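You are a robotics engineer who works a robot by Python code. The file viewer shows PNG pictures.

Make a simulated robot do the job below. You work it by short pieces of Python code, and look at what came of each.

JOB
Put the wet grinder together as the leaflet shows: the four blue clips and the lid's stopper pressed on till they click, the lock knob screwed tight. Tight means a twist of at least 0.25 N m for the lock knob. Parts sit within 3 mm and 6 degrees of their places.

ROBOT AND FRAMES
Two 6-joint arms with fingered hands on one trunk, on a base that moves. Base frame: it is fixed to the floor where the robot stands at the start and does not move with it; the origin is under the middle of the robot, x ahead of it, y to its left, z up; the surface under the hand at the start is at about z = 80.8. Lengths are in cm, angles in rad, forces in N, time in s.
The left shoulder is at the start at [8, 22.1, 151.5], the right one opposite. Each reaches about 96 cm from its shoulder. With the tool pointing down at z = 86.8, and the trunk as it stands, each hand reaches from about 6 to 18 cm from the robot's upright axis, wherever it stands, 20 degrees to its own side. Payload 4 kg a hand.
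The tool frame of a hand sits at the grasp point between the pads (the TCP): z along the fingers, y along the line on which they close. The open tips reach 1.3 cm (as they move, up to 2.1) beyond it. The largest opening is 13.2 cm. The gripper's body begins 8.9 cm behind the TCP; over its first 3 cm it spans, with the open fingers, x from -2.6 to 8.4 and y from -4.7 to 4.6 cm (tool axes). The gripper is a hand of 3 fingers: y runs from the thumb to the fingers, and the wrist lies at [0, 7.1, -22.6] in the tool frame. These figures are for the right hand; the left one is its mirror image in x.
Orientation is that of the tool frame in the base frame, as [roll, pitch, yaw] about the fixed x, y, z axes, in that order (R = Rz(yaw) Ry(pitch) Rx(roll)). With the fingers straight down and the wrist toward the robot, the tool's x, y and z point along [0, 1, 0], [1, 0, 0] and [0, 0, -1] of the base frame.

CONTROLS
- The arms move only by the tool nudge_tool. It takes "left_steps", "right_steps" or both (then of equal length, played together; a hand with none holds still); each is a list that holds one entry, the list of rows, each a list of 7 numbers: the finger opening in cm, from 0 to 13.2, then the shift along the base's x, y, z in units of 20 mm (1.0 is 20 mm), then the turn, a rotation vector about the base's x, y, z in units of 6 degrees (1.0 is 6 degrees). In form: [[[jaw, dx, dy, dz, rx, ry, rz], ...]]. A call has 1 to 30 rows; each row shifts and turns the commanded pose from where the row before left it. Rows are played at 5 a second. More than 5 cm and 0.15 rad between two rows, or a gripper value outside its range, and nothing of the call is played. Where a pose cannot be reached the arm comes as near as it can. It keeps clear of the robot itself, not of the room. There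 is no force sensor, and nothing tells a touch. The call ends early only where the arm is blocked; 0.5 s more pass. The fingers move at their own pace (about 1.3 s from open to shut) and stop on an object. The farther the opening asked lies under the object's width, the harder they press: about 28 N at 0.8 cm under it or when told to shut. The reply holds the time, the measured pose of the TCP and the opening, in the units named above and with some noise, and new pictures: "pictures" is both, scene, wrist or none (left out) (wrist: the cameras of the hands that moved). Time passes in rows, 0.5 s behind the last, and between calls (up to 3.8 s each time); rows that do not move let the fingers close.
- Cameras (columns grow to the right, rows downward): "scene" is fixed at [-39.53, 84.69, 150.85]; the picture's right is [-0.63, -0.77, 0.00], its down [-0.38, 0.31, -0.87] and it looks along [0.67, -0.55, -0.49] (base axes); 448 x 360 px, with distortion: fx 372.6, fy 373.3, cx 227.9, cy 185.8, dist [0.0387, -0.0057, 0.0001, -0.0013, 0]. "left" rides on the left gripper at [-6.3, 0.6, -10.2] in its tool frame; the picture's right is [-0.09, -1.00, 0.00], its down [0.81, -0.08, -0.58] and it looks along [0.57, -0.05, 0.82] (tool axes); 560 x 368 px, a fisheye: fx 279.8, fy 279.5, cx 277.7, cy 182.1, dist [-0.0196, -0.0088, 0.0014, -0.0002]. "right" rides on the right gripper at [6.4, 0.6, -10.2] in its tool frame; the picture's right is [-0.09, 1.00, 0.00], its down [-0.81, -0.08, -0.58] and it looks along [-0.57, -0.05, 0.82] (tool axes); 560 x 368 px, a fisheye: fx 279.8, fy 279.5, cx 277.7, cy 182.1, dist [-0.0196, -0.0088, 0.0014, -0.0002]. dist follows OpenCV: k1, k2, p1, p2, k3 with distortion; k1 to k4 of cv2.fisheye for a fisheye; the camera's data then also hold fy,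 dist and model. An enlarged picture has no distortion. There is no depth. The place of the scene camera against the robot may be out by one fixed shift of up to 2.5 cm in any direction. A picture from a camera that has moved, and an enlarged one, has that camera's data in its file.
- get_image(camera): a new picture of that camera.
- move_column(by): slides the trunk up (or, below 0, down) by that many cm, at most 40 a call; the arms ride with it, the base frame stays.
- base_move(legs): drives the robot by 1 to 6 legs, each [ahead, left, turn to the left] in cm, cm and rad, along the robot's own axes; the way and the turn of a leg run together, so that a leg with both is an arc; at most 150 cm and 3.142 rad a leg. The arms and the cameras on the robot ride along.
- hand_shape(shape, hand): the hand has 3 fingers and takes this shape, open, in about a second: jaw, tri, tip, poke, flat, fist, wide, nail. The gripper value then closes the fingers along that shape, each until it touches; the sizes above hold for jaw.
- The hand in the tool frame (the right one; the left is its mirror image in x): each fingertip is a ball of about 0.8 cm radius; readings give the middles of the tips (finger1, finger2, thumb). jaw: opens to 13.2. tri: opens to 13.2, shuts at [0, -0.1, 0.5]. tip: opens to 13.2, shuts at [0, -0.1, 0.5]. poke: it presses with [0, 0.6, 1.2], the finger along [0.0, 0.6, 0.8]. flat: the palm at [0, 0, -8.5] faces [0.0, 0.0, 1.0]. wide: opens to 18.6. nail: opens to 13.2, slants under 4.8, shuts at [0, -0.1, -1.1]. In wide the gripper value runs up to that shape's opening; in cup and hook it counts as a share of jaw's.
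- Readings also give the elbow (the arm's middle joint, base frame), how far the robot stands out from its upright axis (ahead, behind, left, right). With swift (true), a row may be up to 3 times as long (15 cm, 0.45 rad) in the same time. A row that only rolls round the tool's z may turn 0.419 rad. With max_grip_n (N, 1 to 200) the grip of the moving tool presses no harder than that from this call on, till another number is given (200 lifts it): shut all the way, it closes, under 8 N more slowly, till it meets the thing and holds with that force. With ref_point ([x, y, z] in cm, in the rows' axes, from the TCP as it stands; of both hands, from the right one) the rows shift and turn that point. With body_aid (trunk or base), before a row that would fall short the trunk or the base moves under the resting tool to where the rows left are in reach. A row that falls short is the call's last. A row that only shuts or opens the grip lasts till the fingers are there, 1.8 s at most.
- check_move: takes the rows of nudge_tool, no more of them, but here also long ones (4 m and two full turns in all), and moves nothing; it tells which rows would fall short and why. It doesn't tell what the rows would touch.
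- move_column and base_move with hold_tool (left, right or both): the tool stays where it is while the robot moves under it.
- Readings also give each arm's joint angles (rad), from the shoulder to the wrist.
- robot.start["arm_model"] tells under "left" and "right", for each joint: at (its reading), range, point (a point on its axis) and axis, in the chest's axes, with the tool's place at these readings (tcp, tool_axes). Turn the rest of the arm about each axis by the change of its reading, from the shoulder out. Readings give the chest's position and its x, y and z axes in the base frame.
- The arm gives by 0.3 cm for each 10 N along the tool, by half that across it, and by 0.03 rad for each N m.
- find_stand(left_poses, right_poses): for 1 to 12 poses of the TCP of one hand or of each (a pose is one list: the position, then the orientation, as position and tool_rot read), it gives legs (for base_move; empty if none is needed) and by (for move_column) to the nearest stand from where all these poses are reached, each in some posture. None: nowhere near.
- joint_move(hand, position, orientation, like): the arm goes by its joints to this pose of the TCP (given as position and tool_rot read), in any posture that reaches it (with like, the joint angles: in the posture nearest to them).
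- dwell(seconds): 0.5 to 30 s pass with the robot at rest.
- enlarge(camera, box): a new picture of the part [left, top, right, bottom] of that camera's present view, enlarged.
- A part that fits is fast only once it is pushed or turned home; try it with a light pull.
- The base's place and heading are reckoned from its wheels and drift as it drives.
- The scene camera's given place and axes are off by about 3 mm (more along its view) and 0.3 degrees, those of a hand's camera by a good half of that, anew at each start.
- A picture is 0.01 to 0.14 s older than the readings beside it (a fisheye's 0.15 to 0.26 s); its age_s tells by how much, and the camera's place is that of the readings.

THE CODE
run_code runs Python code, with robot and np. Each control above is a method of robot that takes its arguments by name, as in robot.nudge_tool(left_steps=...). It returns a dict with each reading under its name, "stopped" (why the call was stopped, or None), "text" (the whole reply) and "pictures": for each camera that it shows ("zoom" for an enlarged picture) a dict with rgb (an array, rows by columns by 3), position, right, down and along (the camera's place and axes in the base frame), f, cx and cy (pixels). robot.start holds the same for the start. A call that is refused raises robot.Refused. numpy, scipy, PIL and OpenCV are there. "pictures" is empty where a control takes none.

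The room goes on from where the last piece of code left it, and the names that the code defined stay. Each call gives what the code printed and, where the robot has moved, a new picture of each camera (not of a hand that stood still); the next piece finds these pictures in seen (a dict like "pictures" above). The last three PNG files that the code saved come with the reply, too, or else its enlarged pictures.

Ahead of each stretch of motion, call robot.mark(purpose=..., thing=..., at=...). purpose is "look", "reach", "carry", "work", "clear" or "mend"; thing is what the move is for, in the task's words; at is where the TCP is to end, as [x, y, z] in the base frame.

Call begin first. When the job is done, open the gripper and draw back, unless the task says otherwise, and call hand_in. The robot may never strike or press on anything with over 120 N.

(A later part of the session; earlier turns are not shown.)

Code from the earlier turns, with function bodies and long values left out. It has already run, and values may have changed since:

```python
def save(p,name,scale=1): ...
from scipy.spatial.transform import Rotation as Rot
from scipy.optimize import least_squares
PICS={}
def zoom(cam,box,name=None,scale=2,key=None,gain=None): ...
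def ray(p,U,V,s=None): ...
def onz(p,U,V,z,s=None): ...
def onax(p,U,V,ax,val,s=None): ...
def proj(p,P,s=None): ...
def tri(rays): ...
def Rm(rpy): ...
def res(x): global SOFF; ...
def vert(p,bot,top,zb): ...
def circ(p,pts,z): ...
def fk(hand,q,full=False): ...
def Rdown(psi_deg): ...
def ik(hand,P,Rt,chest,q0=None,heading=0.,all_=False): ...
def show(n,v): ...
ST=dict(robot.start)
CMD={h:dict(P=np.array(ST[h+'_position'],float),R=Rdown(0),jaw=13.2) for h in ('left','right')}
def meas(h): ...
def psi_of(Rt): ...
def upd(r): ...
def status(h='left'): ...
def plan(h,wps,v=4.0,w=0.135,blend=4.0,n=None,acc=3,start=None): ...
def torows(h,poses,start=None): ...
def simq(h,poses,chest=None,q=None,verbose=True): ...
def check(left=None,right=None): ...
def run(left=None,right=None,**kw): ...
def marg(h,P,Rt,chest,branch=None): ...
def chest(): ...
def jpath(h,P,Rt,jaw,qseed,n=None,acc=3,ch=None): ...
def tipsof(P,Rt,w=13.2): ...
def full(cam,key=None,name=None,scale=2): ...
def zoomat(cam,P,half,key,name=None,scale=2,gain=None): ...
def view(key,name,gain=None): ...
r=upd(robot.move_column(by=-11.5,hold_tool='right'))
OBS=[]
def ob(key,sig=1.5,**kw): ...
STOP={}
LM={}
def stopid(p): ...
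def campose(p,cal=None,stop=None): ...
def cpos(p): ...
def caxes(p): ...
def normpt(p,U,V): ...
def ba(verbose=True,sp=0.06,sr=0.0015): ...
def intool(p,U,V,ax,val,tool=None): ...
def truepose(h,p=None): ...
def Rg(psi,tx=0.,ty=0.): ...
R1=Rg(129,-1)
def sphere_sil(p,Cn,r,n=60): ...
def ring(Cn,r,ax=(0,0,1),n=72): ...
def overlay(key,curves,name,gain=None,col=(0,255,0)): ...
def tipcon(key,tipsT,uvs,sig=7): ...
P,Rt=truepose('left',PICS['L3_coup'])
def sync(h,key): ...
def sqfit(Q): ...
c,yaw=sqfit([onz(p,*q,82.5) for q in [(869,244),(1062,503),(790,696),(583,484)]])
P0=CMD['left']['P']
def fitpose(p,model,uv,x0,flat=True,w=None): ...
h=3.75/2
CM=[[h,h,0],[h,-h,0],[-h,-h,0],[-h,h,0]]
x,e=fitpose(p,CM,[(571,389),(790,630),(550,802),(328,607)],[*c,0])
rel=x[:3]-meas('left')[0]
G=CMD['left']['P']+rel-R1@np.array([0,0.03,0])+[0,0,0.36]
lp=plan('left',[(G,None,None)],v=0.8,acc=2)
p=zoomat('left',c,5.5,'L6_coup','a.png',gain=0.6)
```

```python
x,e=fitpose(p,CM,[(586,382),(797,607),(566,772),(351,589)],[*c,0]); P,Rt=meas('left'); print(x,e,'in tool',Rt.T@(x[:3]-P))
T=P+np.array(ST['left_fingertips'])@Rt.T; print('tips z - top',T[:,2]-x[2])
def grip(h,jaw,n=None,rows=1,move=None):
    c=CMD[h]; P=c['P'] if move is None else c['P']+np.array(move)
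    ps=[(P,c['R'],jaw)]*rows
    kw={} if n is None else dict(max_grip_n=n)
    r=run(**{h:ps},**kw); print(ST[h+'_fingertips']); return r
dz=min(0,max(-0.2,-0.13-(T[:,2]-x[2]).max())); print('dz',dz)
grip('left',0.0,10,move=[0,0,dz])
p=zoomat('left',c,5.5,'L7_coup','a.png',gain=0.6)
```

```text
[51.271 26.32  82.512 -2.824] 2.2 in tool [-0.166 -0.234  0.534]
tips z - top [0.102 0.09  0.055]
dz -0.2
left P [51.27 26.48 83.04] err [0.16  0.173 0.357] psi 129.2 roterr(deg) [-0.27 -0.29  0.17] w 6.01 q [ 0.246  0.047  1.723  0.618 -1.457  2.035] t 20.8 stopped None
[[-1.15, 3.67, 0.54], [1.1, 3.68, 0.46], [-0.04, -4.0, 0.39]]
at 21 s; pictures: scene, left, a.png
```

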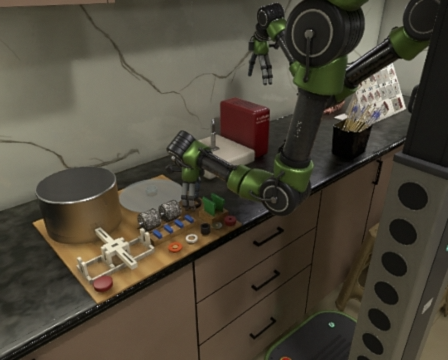

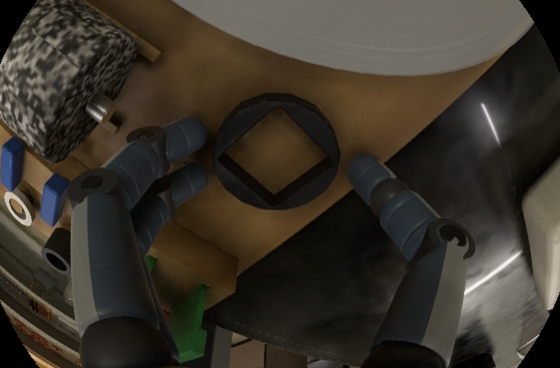

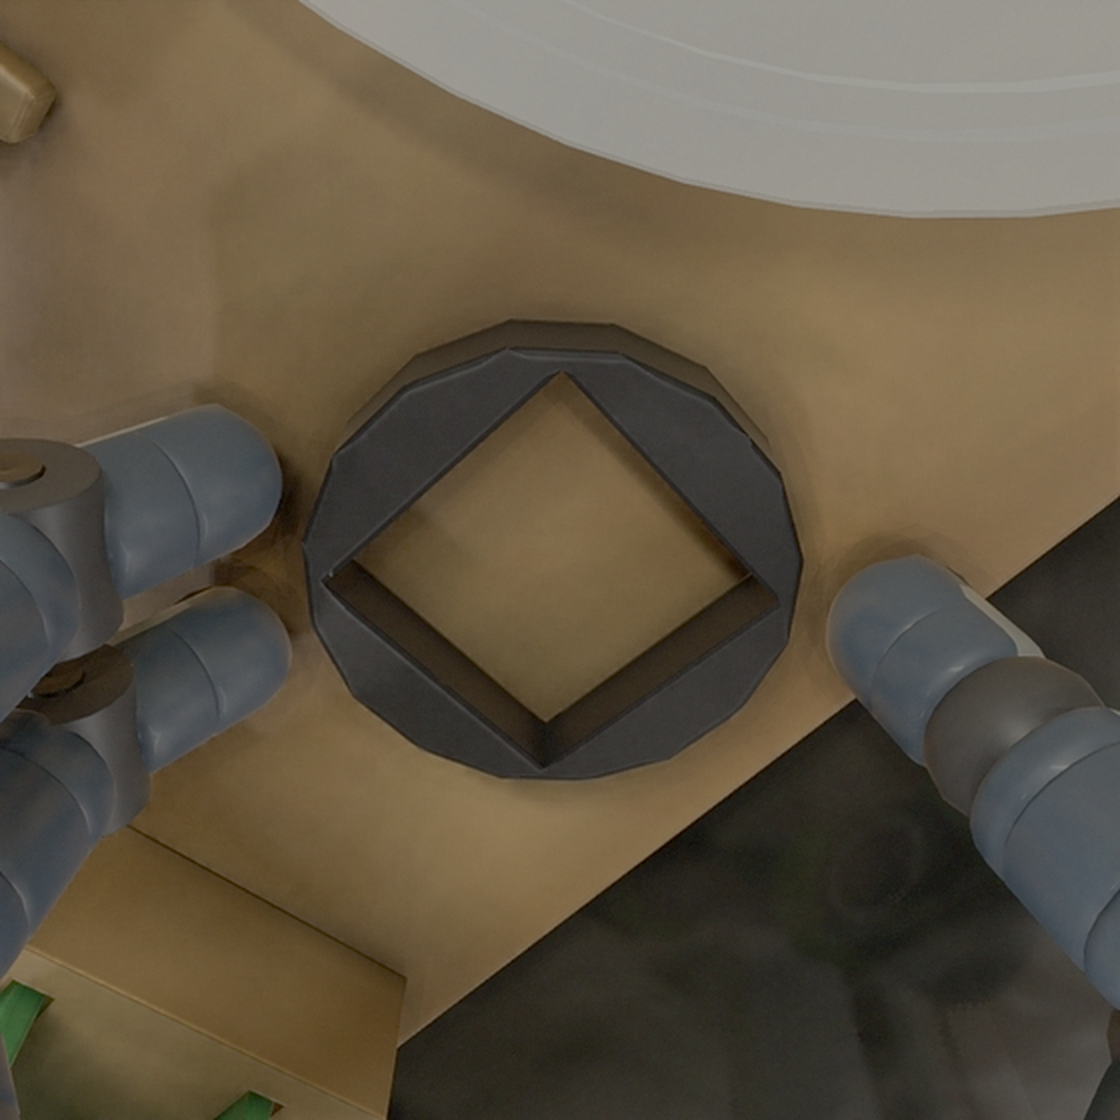

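```python
grip('left',0.0,10,rows=5,move=[0.05,0.05,0.25])
p=zoomat('left',c,5.5,'L8_coup','a.png',gain=0.6)
```

```text
left P [51.13 26.43 82.94] err [-0.03   0.073  0.007] psi 129.2 roterr(deg) [-0.08 -0.07  0.17] w 5.12 q [ 0.244  0.049  1.721  0.616 -1.461  2.037] t 22.0 stopped None
[[-1.16, 3.14, 0.48], [1.13, 3.12, 0.51], [0.0, -3.62, 0.38]]
at 22 s; pictures: scene, left, a.png
```

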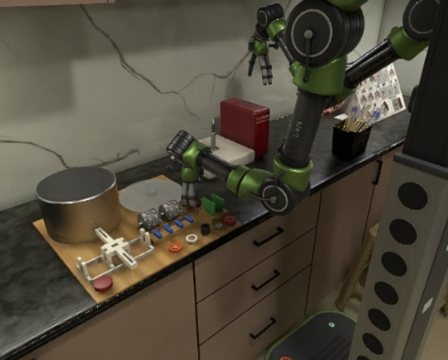

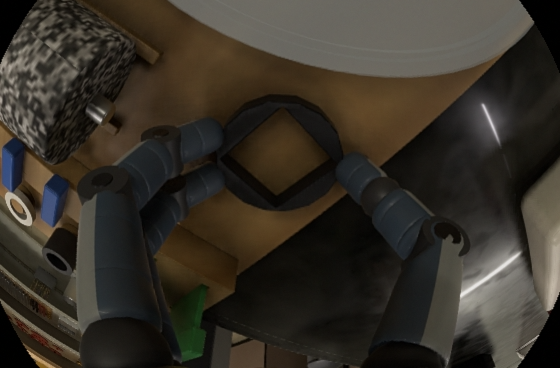

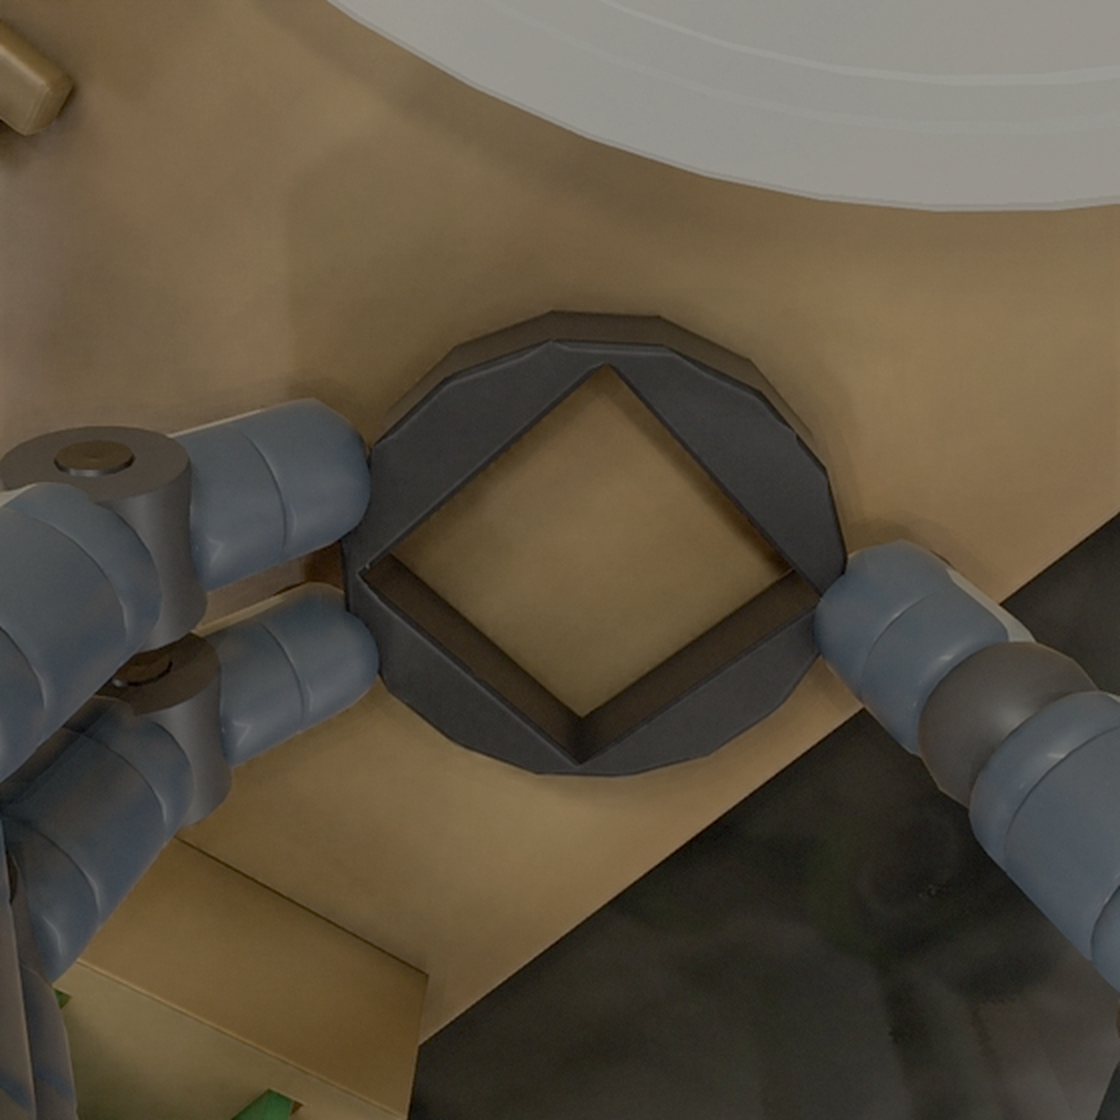

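```python
x,e=fitpose(p,CM,[(606,365),(822,598),(582,764),(359,576)],[*c,0]); P,Rt=meas('left'); print(x,e,'in tool',Rt.T@(x[:3]-P))
robot.mark(purpose='carry',thing='black coupler',at=[74.5,0,87.9])
P0=CMD['left']['P']
lp=plan('left',[(P0+[0,0,3],None,None),(P0+[1.5,-2,8],None,None)],v=1.6,acc=3)
run(left=lp); print(ST['left_fingertips'])
p=zoomat('left',meas('left')[0]+[0,0,-.5],5.5,'L9_coup','a.png',gain=0.6)
```

```text
[51.536 26.324 82.703 -3.212] 2.2 in tool [-0.248 -0.342  0.231]
left P [52.65 24.61 90.88] err [-0.01   0.253 -0.053] psi 129.2 roterr(deg) [-0.03  0.05  0.17] w 5.08 q [ 0.19   0.113  1.88   0.59  -1.618  2.206] t 24.0 stopped None
[[-1.16, 3.14, 0.48], [1.13, 3.12, 0.51], [0.0, -3.62, 0.38]]
at 24 s; pictures: scene, left, a.png
```

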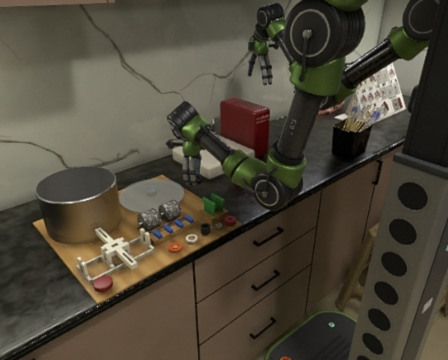

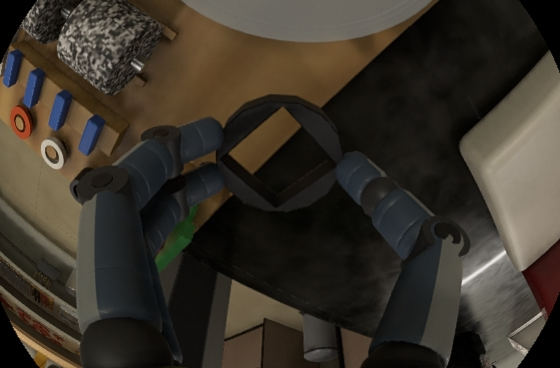

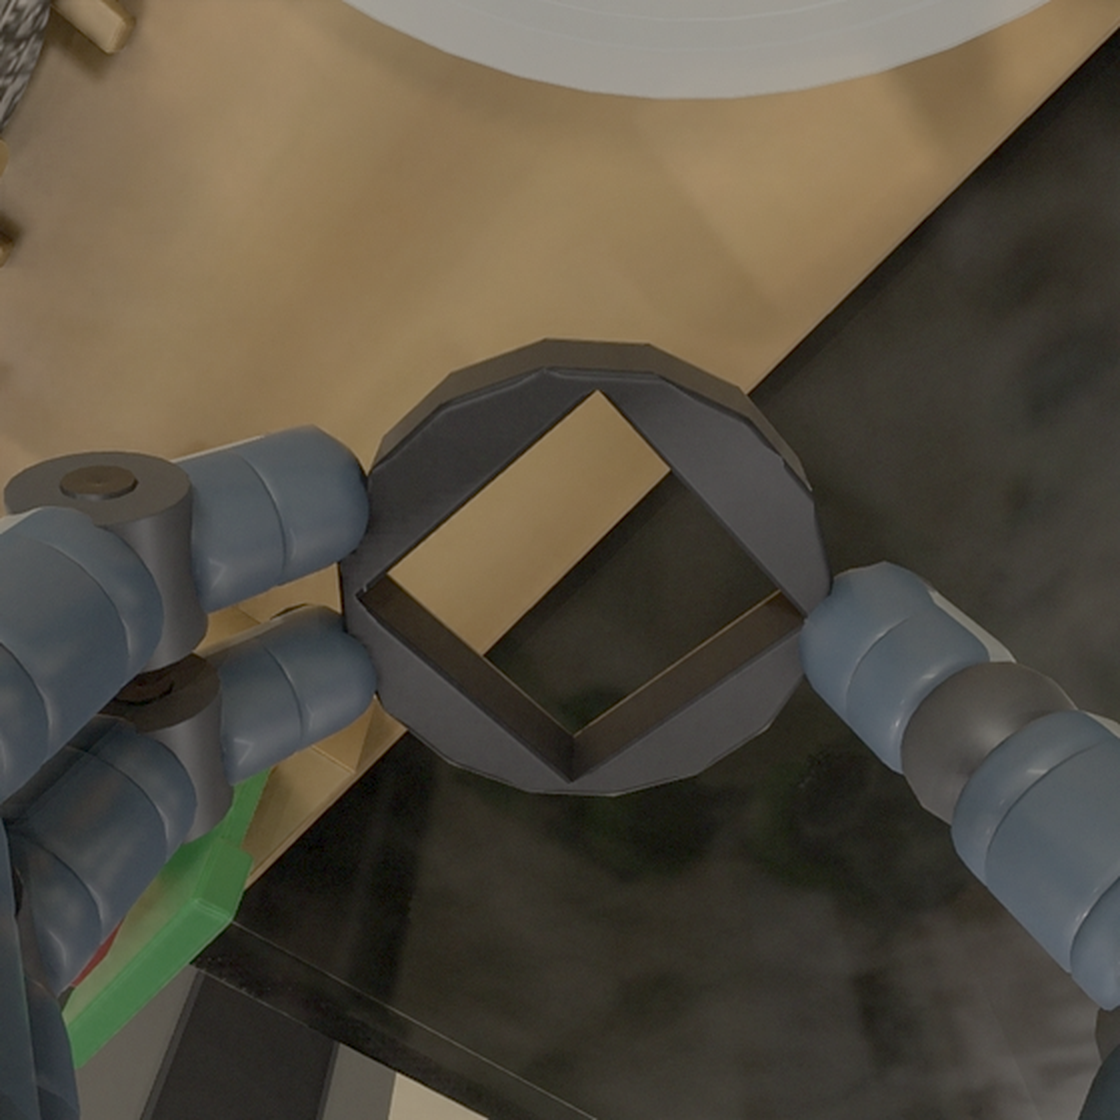

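```python
def fit_in_tool(p,model,uv,x0,free=(0,1,2,3,4,5),R0=None):
    """part pose in tool frame. x=[xyz in tool, rotvec in tool applied to R0]"""
    P,Rt=p['tool']; o,A=campose(p,None,np.zeros(6)); model=np.array(model,float); n=np.array([normpt(p,*q) for q in uv]); x0=np.array(x0,float); free=list(free)
    def full_(y): x=x0.copy(); x[free]=y; return x
    def f(y):
        x=full_(y); W=(model@(Rot.from_rotvec(x[3:]).as_matrix()@R0).T+x[:3])@Rt.T+P; c=(W-o)@A.T
        return ((c[:,:2]/c[:,2:]-n)*p['f']*p['s']).ravel()
    s=least_squares(f,x0[free]); x=full_(s.x)
    print('fit',x[:3],np.degrees(x[3:]).round(2),'res',np.abs(s.fun).max().round(1))
    return x[:3],Rot.from_rotvec(x[3:]).as_matrix()@R0
def Rz(d): return Rot.from_euler('z',d,degrees=True).as_matrix()
R0=meas('left')[1].T@Rz(-3)
M=[[h,h,0],[-h,-h,0],[-h,h,0],[-h,-h,-1.0]]; uv=[(598,389),(572,781),(357,596),(574,738)]
tC,RC=fit_in_tool(p,M,uv,[0,-.3,.45,0,0,0],R0=R0,free=(0,1,2,5))
fit_in_tool(p,M,uv,[0,-.3,.45,0,0,0],R0=R0)
P,Rt=p['tool']; Wc=lambda m:(np.array(m)@RC.T+tC)@Rt.T+P
sq=np.array([[h,h,0],[h,-h,0],[-h,-h,0],[-h,h,0],[h,h,0]])
overlay('L9_coup',[Wc(sq),Wc(sq+[0,0,-1]),Wc(ring([0,0,0],2.9)),Wc(ring([0,0,-1],2.9))],'a.png',0.6)
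SH=LM['tip'].copy(); YAW=2.6
def tool_for(Pp,Rp,t,Rr): Rt=Rp@Rr.T; return np.array(Pp)-Rt@t,Rt
Pf,Rf=tool_for([SH[0],SH[1],87.8],Rz(YAW),tC,RC); print(Pf,psi_of(Rf))
ud=np.array([np.cos(np.radians(45+YAW)),np.sin(np.radians(45+YAW)),0]); th=18
Rtilt=Rot.from_rotvec(np.cross([0,0,1],ud)*np.radians(th)).as_matrix()@Rz(YAW)
def ringpose(U0,Zb): # bottom-face centre
    top=np.array([SH[0],SH[1],Zb])+ud*U0+Rtilt@[0,0,1.0]; return tool_for(top,Rtilt,tC,RC)
ch=chest()+[0,0,-10]
for Zb in (102.5,87.8):
    P_,R_=ringpose(0.15,Zb); print(P_,ik('left',P_,R_,ch,q0=np.array([-.2,1,0,.8,.5,-1.3,2.5])))
print(ik('right',CMD['right']['P'],CMD['right']['R'],ch,q0=np.array(ST['right_joint angles'])),ik('left',CMD['left']['P'],CMD['left']['R'],ch,q0=np.array(ST['left_joint angles'])))
```

```text
fit [ 0.079 -0.222  0.329] [0.   0.   0.36] res 2.1
fit [ 0.094 -0.22   0.359] [0.36 0.33 0.35] res 1.6
[74.392  0.14  88.133] 135.12801685626175
[ 74.768   0.552 103.741] (array([-0.168,  1.074,  0.   ,  0.887,  0.604, -1.495,  2.74 ]), np.float64(3.5380133626020575e-14))
[74.768  0.552 89.041] (array([-0.169,  0.993,  0.   ,  0.617,  0.65 , -1.21 ,  2.531]), np.float64(3.1975959968049524e-13))
(array([-0.086,  0.928,  0.   ,  1.602, -0.232, -1.858, -2.939]), np.float64(2.7574213846900865e-14)) (array([ 0.189,  0.238,  0.   ,  2.025,  0.616, -1.844,  2.364]), np.float64(1.122594323935751e-13))
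at 24 s; pictures: a.png
```

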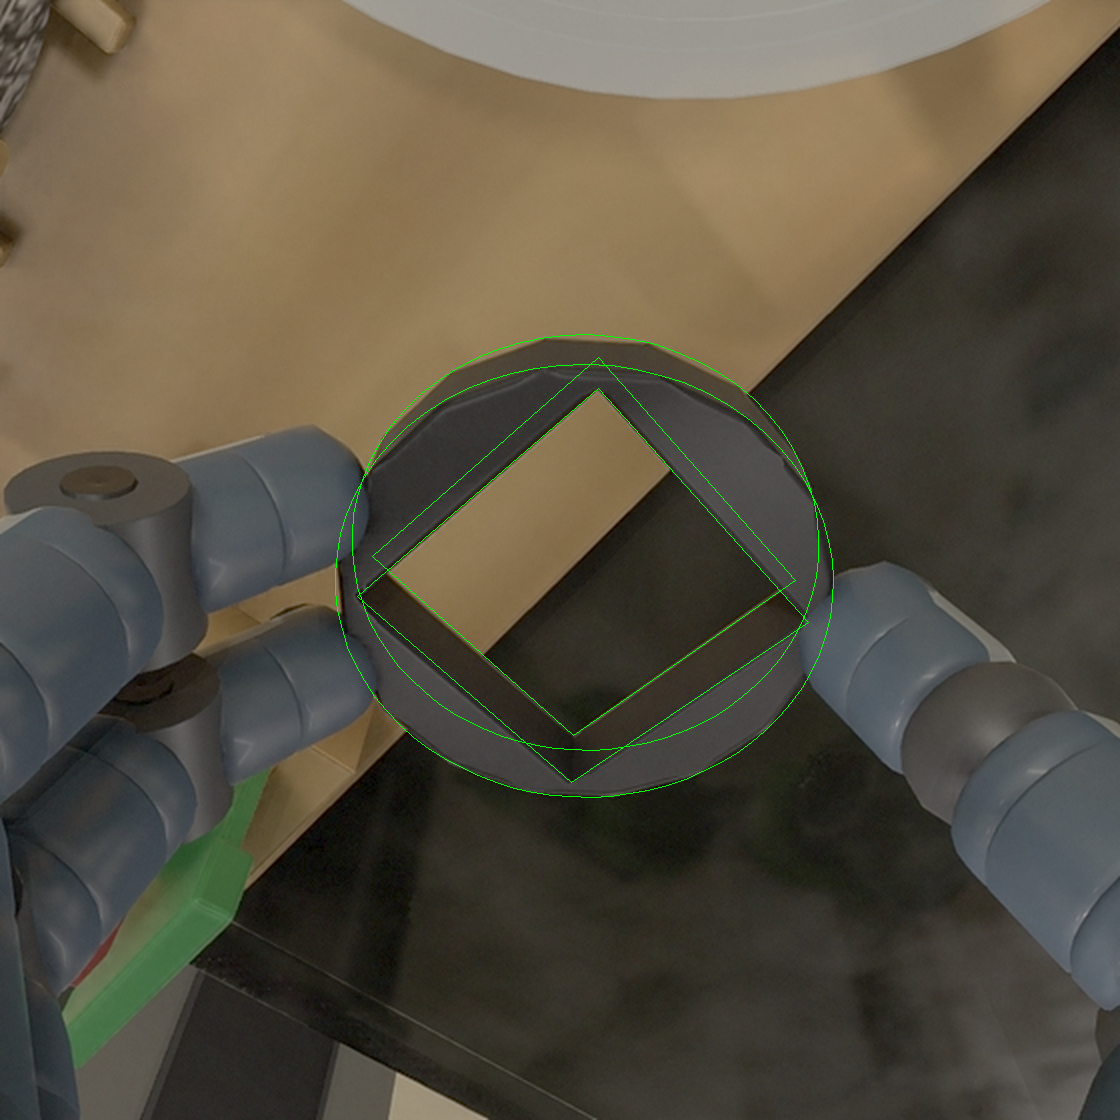

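```python
r=upd(robot.move_column(by=-10,hold_tool='both')); status('left'); status('right')
P_,R_=ringpose(-0.05,101.3)
lp=plan('left',[([62,14,102.5],None,None),(P_+[-0.8,1,1.5],R_,None),(P_,None,None)],v=3.2,w=0.08,blend=5)
simq('left',lp); print(np.array([q[0] for q in lp]))
run(left=lp)
p=zoomat('left',[74.5,0,97],6,'L10','a.png',gain=0.7)
zoomat('right',[74.5,0,98],7,'R10','b.png',gain=0.7);
```

```text
left P [52.66 24.61 91.07] err [0.    0.253 0.137] psi 129.2 roterr(deg) [-0.03  0.05  0.17] w 5.08 q [ 0.19   0.234  2.049  0.618 -1.855  2.372] t 26.1 stopped None
right P [ 69.45 -19.48 113.98] err [-0.05  0.02 -0.02] psi 165.0 roterr(deg) [ 0.17 -0.26 -0.02] w 13.19 q [-0.079  0.925  1.628 -0.225 -1.873 -2.943] t 26.1 stopped None
left rows 14 max ik err 0.00 at 11 
 min [-0.172  0.256  0.889  0.527 -1.885  2.383] 
 max [ 0.171  1.054  2.021  0.609 -1.479  2.762] 
 end [-0.172  1.054  0.889  0.604 -1.479  2.733]
[[ 53.196  23.762  91.597]
 [ 54.268  22.573  92.925]
 [ 55.876  20.79   94.916]
 [ 57.485  19.006  96.908]
 [ 59.093  17.223  98.9  ]
 [ 60.753  15.392 100.722]
 [ 62.572  13.413 102.02 ]
 [ 64.552  11.285 102.785]
 [ 66.666   9.033 103.108]
 [ 68.794   6.768 103.385]
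 [ 70.922   4.503 103.662]
 [ 73.05    2.238 103.939]
 [ 74.211   0.932 103.33 ]
 [ 74.633   0.405 102.541]]
left P [ 74.75   0.63 102.46] err [ 0.117  0.225 -0.081] psi 134.7 roterr(deg) [-0.13 -0.19 -0.2 ] w 5.1 q [-0.173  1.038  0.935  0.602 -1.497  2.744] t 29.9 stopped None
at 30 s; pictures: scene, left, a.png, b.png
```

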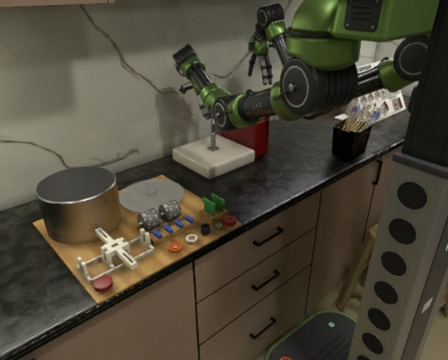

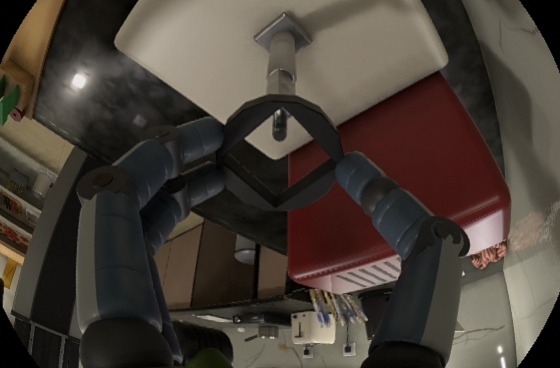

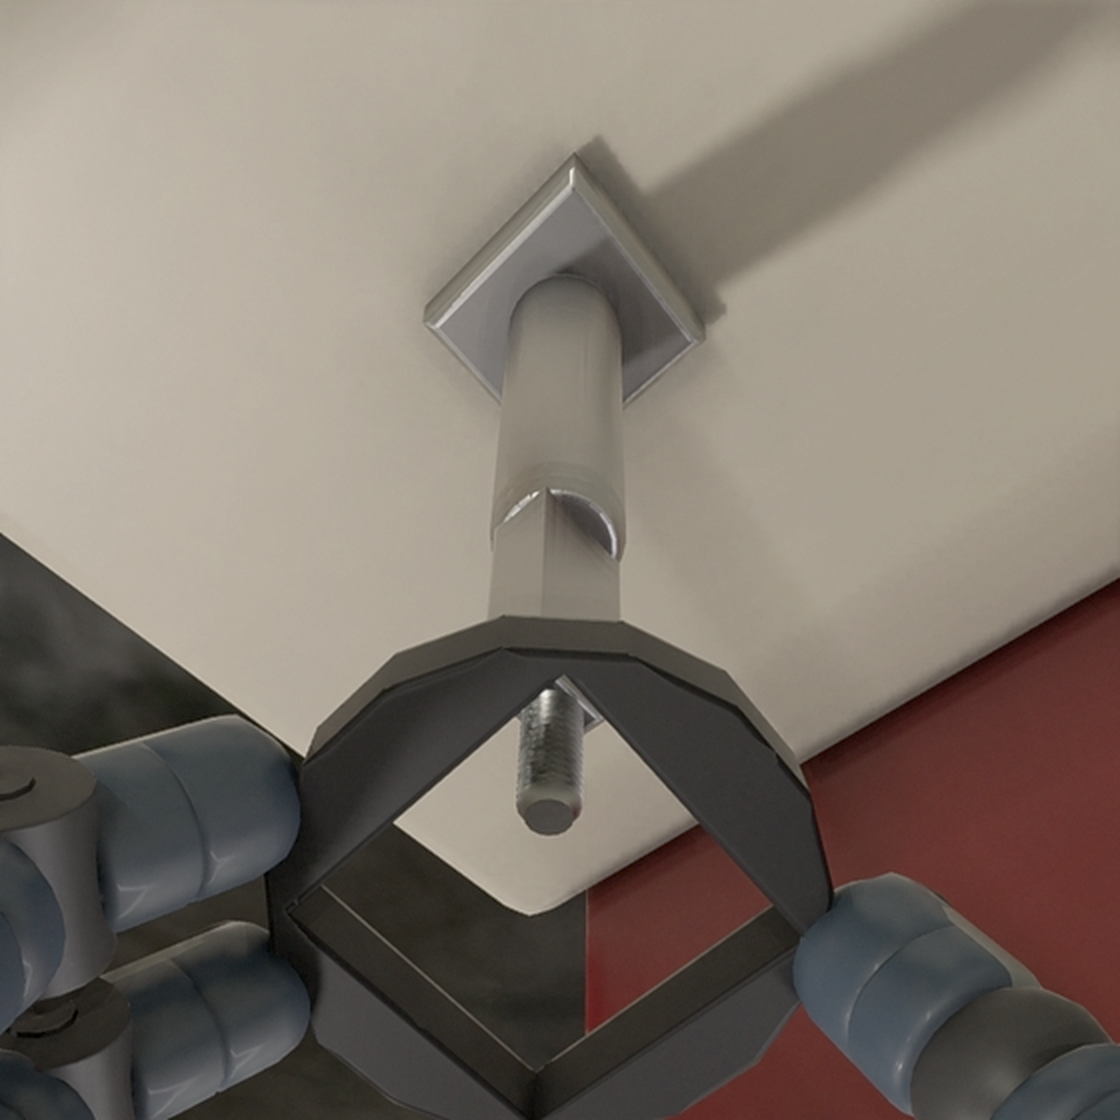

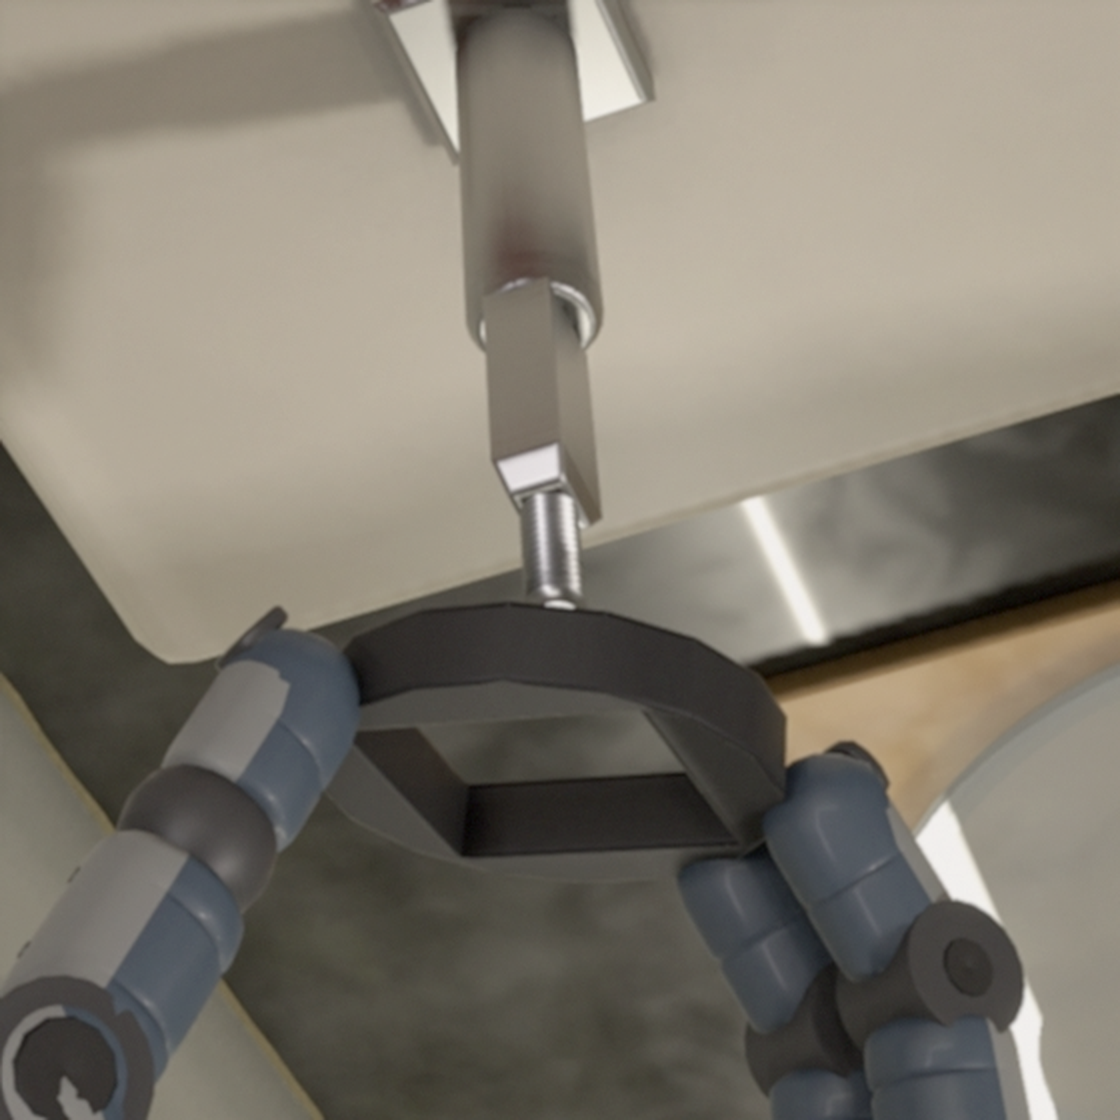

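```python
ob('L10',2,tip=(548,816),sq_pp=(573,193),sq_mp=(438,328),sq_pm=(692,342),r10_pp=(556,674),r10_mp=(286,909))
ob('R10',2,sq_mp=(643,101),key_mm=(559,444),key_pm=(495,461),key_mp=(601,517),r10_pp=(463,856),r10_mp=(738,845))
OBS[:]=[o for o in OBS if o[1]!='key_pm']; LM.pop('key_pm',None)
sd=ba()
P,Rt=truepose('left',PICS['L10']); print('true',P,'cmd',CMD['left']['P'],np.degrees(Rot.from_matrix(Rt@CMD['left']['R'].T).as_rotvec()))
print([ (n,LM[n]) for n in ('tip','sq_pp','sq_mp','sq_mm','sq_pm')],sqfit([LM[n] for n in ('sq_pp','sq_mp','sq_mm','sq_pm')]))
for n,m in (('r10_pp',[h,h,0]),('r10_mp',[-h,h,0])): print(n,Rt.T@(LM[n]-P),RC@m+tC)
print(np.linalg.norm(LM['r10_pp']-LM['r10_mp']))
for z in (86.7,86.8,86.9): print(z,[onz(p,*q,z) for q in [(575,152),(424,316),(705,330)]])
```

```text
cost 33.6 n 132 outliers [('L1_shaft', 'sq_mm', array([ 4., -1.]))]
scene [-0.748  1.382  0.218] [0.04  0.102 0.056] sd [0.27  0.202 0.369] [0.091 0.111 0.121]
left [ 0.205  0.059 -0.078] [ 0.181  0.09  -0.082] sd [0.043 0.046 0.065] [0.12  0.094 0.086]
right [-0.061  0.31   0.045] [ 0.063 -0.174 -0.182] sd [0.067 0.077 0.114] [0.107 0.117 0.141]
left [ 51.36  43.05 123.92] [ 0.068  0.028 -0.157] [ 0.112 -0.104  0.041]
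left [ 51.5   43.11 112.38] [-0.064  0.072  0.076] [-0.001  0.034 -0.042]
left [53.05 31.93 97.87] [-0.    -0.107  0.031] [-0.05   0.016  0.03 ]
left [ 80.77   7.5  110.17] [ 0.047  0.021 -0.051] [ 0.019 -0.005  0.004]
right [ 67.27 -25.54 124.16] [ 0.013  0.006 -0.011] [ 0.01  -0.047 -0.015]
right [ 67.31 -25.78 124.09] [0.001 0.003 0.012] [0.008 0.004 0.009]
right [ 67.38 -25.52 124.05] [-0.041 -0.005  0.018] [-0.026  0.024  0.023]
right [ 68.86   0.66 118.23] [-0.036 -0.028 -0.005] [ 0.017  0.035 -0.006]
true [ 74.798   0.653 102.406] cmd [ 74.633   0.405 102.541] [-0.112 -0.196 -0.199]
[('tip', array([74.44 , -0.084, 99.762])), ('sq_pp', array([75.968,  1.573, 87.572])), ('sq_mp', array([72.772,  1.445, 87.587])), ('sq_mm', array([72.931, -1.728, 87.534])), ('sq_pm', array([76.127, -1.582, 87.586]))] (array([74.45 , -0.073, 87.569]), np.float64(2.65765158691426))
r10_pp [-2.573 -0.084  0.454] [-2.571 -0.108  0.329]
r10_mp [0.12  2.399 0.463] [0.193 2.427 0.376]
3.662306842744412
86.7 [array([76.157,  1.785, 86.7  ]), array([72.42 ,  1.538, 86.7  ]), array([76.251, -1.913, 86.7  ])]
86.8 [array([76.178,  1.809, 86.8  ]), array([72.456,  1.563, 86.8  ]), array([76.271, -1.874, 86.8  ])]
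86.9 [array([76.199,  1.833, 86.9  ]), array([72.492,  1.587, 86.9  ]), array([76.292, -1.834, 86.9  ])]
at 30 s; pictures: none, as the robot has not moved
```

```python
def T(*a): 
    P,e=tri([ray(PICS[k],u,v) for k,u,v in a]); print(P,e); return P
b1=T(('L10',575,152),('L2_shaft',412,220),('s_shaft',407,718))
b2=T(('L10',424,316),('L2_shaft',215,291),('L1_shaft',141,438),('s_shaft',516,767),('r_shaft0',306,225))
b3=T(('R2_shaft',640,36),('L2_shaft',221,383),('s_shaft',646,720),('r_shaft0',316,555))
b4=T(('R2_shaft',363,127),('L10',705,330))
Q=np.array([b1,b2,b3,b4]); print(sqfit(Q),np.linalg.norm(Q-np.roll(Q,1,0),axis=1))
Q=np.array([LM[k] for k in('c_pp','c_pm','c_mm','c_mp')]); print(np.linalg.norm(Q-np.roll(Q,1,0),axis=1))
p=zoomat('left',[74.45,-.07,87.3],2.8,'L10b','a.png',gain=0.8)
```

```text
[76.176  1.792 86.8  ] [0.016, 0.017, 0.031]
[72.565  1.628 86.828] [0.105, 0.118, 0.025, 0.05, 0.019]
[72.734 -1.946 86.823] [0.028, 0.054, 0.076, 0.04]
[76.3   -1.872 86.829] [0.025, 0.025]
(array([74.444, -0.099, 86.82 ]), np.float64(2.1128356925980007)) [3.666 3.615 3.578 3.567]
[3.734 3.746 3.749 3.738]
at 30 s; pictures: a.png
```

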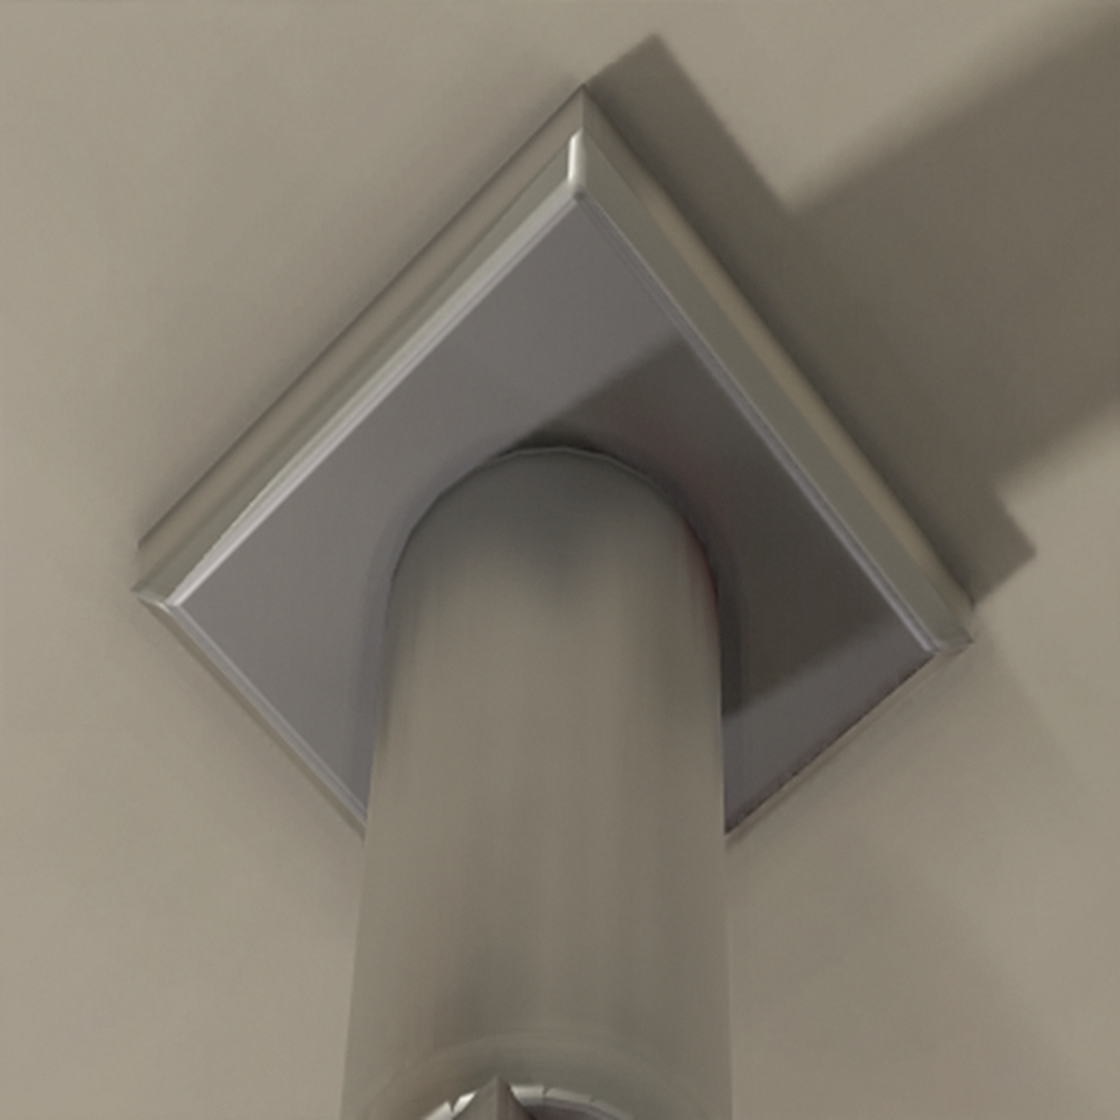

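```python
SH=np.array([74.445,-0.08,99.76]); YAW=2.6; ZP=86.81; tC=np.array([0.09,-0.23,0.40])
def syncR(h,key):
    P,Rt=truepose(h,PICS[key]); print('sync',P-CMD[h]['P'],np.degrees(Rot.from_matrix(Rt@CMD[h]['R'].T).as_rotvec())); CMD[h]['P']=P.copy(); CMD[h]['R']=Rt.copy()
syncR('left','L10')
Pa,Ra=ringpose(-0.1,100.0); Pb,Rb=ringpose(0.0,89.3)
lp=plan('left',[(Pa,Ra,None),(Pb,Rb,None)],v=1.7,blend=1); simq('left',lp)
run(left=lp)
p=zoomat('left',[74.45,-.07,88.5],4.5,'L11','a.png',gain=0.7)
zoomat('right',[74.5,0,93],9,'R11','b.png',gain=0.7);
```

```text
sync [ 0.165  0.248 -0.135] [-0.112 -0.196 -0.199]
left rows 9 max ik err 0.00 at 6 
 min [-0.171  0.965  0.715  0.605 -1.478  2.576] 
 max [-0.168  1.036  0.905  0.635 -1.265  2.727] 
 end [-0.17   0.965  0.715  0.635 -1.265  2.576]
left P [74.44  0.52 90.75] err [-0.2    0.062  0.146] psi 135.3 roterr(deg) [-0.02  0.33  0.34] w 5.1 q [-0.176  0.949  0.77   0.62  -1.29   2.608] t 32.2 stopped None
at 32 s; pictures: scene, left, a.png, b.png
```

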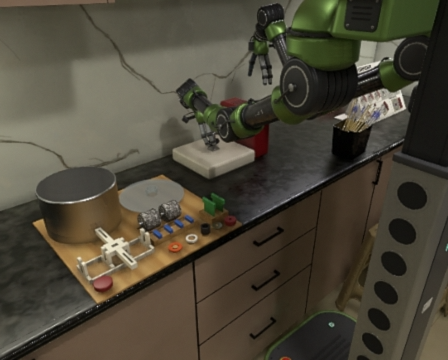

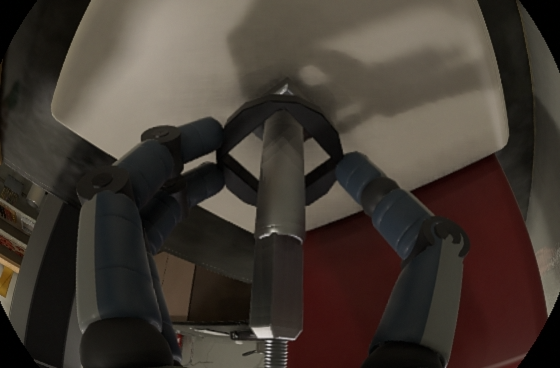

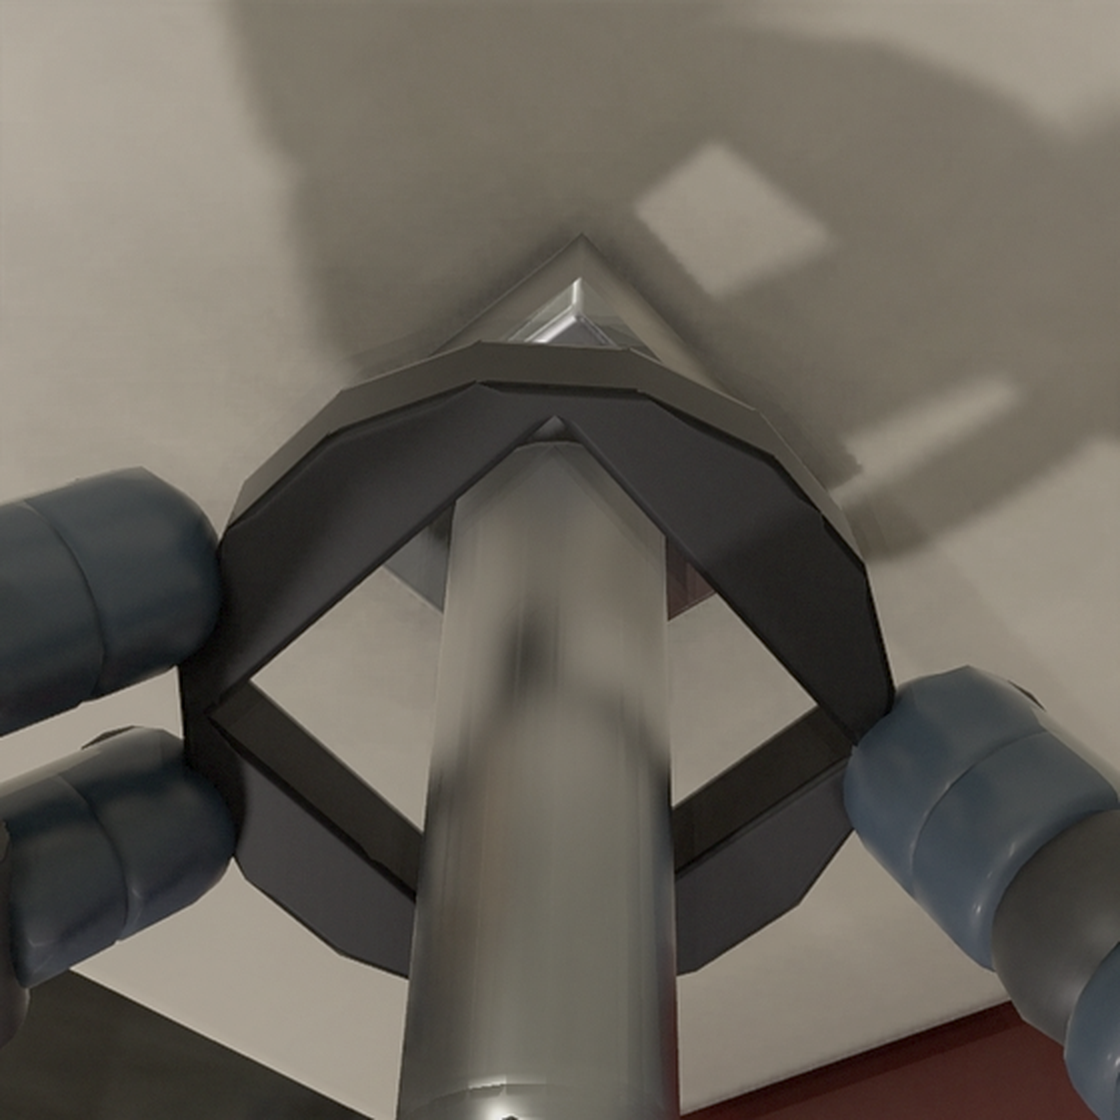

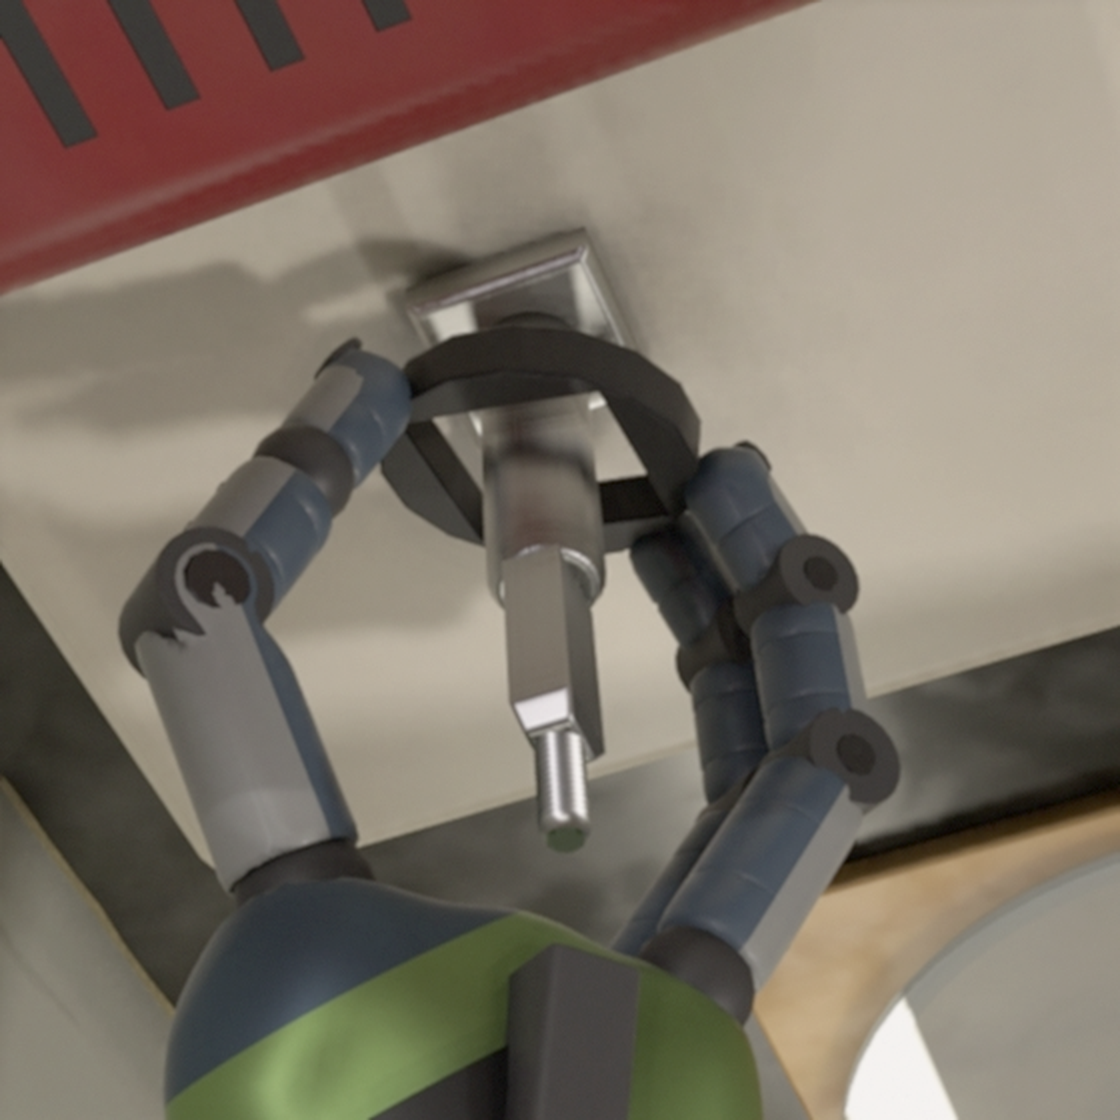

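```python
q=zoomat('left',[74.45,-.07,96],1.6,'L11b','b.png',gain=0.7)
def G2W(x,y,z): return SH*[1,1,0]+Rz(YAW)@np.array([x,y,z])
SQ=[np.array([G2W(a*s,b*s,z) for a,b in((1,1),(1,-1),(-1,-1),(-1,1),(1,1))]) for s,z in((1.8,ZP),(1.8,ZP+.6),(1.6,ZP+.78))]
def locate(obs,sp=0.1,sr=0.002,lines=()):
    """obs: (key, P, U, V); refine the stop of these pictures against fixed world points"""
    p0=PICS[obs[0][0]]; sid=stopid(p0)
    def f(x):
        r=[]
        for k,P,U,V in obs:
            p=PICS[k]; o,A=campose(p,None,x); c=A@((LM[P] if isinstance(P,str) else np.array(P))-o)
            r+=list((c[:2]/c[2]-normpt(p,U,V))*c[2]/0.015)
        for k,P,ax,rad,U,V in lines:   # ray tangent to a cylinder
            p=PICS[k]; o,A=campose(p,None,x); d=A.T@np.r_[normpt(p,U,V),1]; n=np.cross(d,ax); n/=np.linalg.norm(n); r.append((abs(n@(o-P))-rad)/0.015)
        return np.r_[r,x/[sp,sp,sp,sr,sr,sr]]
    s=least_squares(f,np.zeros(6)); STOP[sid]=s.x; print('stop',s.x[:3],np.degrees(s.x[3:]),'res(cm)',(s.fun[:-6]*0.015).round(2))
locate([('R11','tip',566,838),('R11','key_mm',565,689),('R11','key_mp',604,750),('R11',G2W(-1.8,-1.8,ZP),584,227),('R11','sq_mm',580,266)])
locate([('L11','sq_pp',577,317),('L11',G2W(1.8,1.8,ZP),581,234)],lines=[('L11',SH,[0,0,1],1.0,u,v) for u,v in((441,640),(401,1080),(668,640),(678,1080))])
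P,Rt=truepose('left',p); print(P,CMD['left']['P'])
Wc=lambda m:(np.array(m)@RC.T+tC)@Rt.T+P
cur=[Wc(sq),Wc(sq+[0,0,-1]),Wc(ring([0,0,0],2.9)),Wc(ring([0,0,-1],2.9))]
overlay('L11',cur+SQ,'a.png',0.6); overlay('R11',cur+SQ,'c.png',0.6)
print('ring bottom centre rel',Rz(-YAW-45)@(Wc([0,0,-1])-SH*[1,1,0]))
```

```text
stop [-0.007 -0.119  0.239] [-0.045  0.162 -0.065] res(cm) [-0.02  0.01  0.02 -0.02 -0.01  0.04  0.01  0.03  0.   -0.06]
stop [-0.028  0.01   0.121] [-0.047  0.009 -0.019] res(cm) [ 0.01  0.01 -0.   -0.   -0.   -0.02  0.   -0.01]
[74.409  0.525 90.878] [74.64   0.458 90.604]
ring bottom centre rel [-0.111  0.218 89.575]
at 32 s; pictures: b.png, a.png, c.png
```

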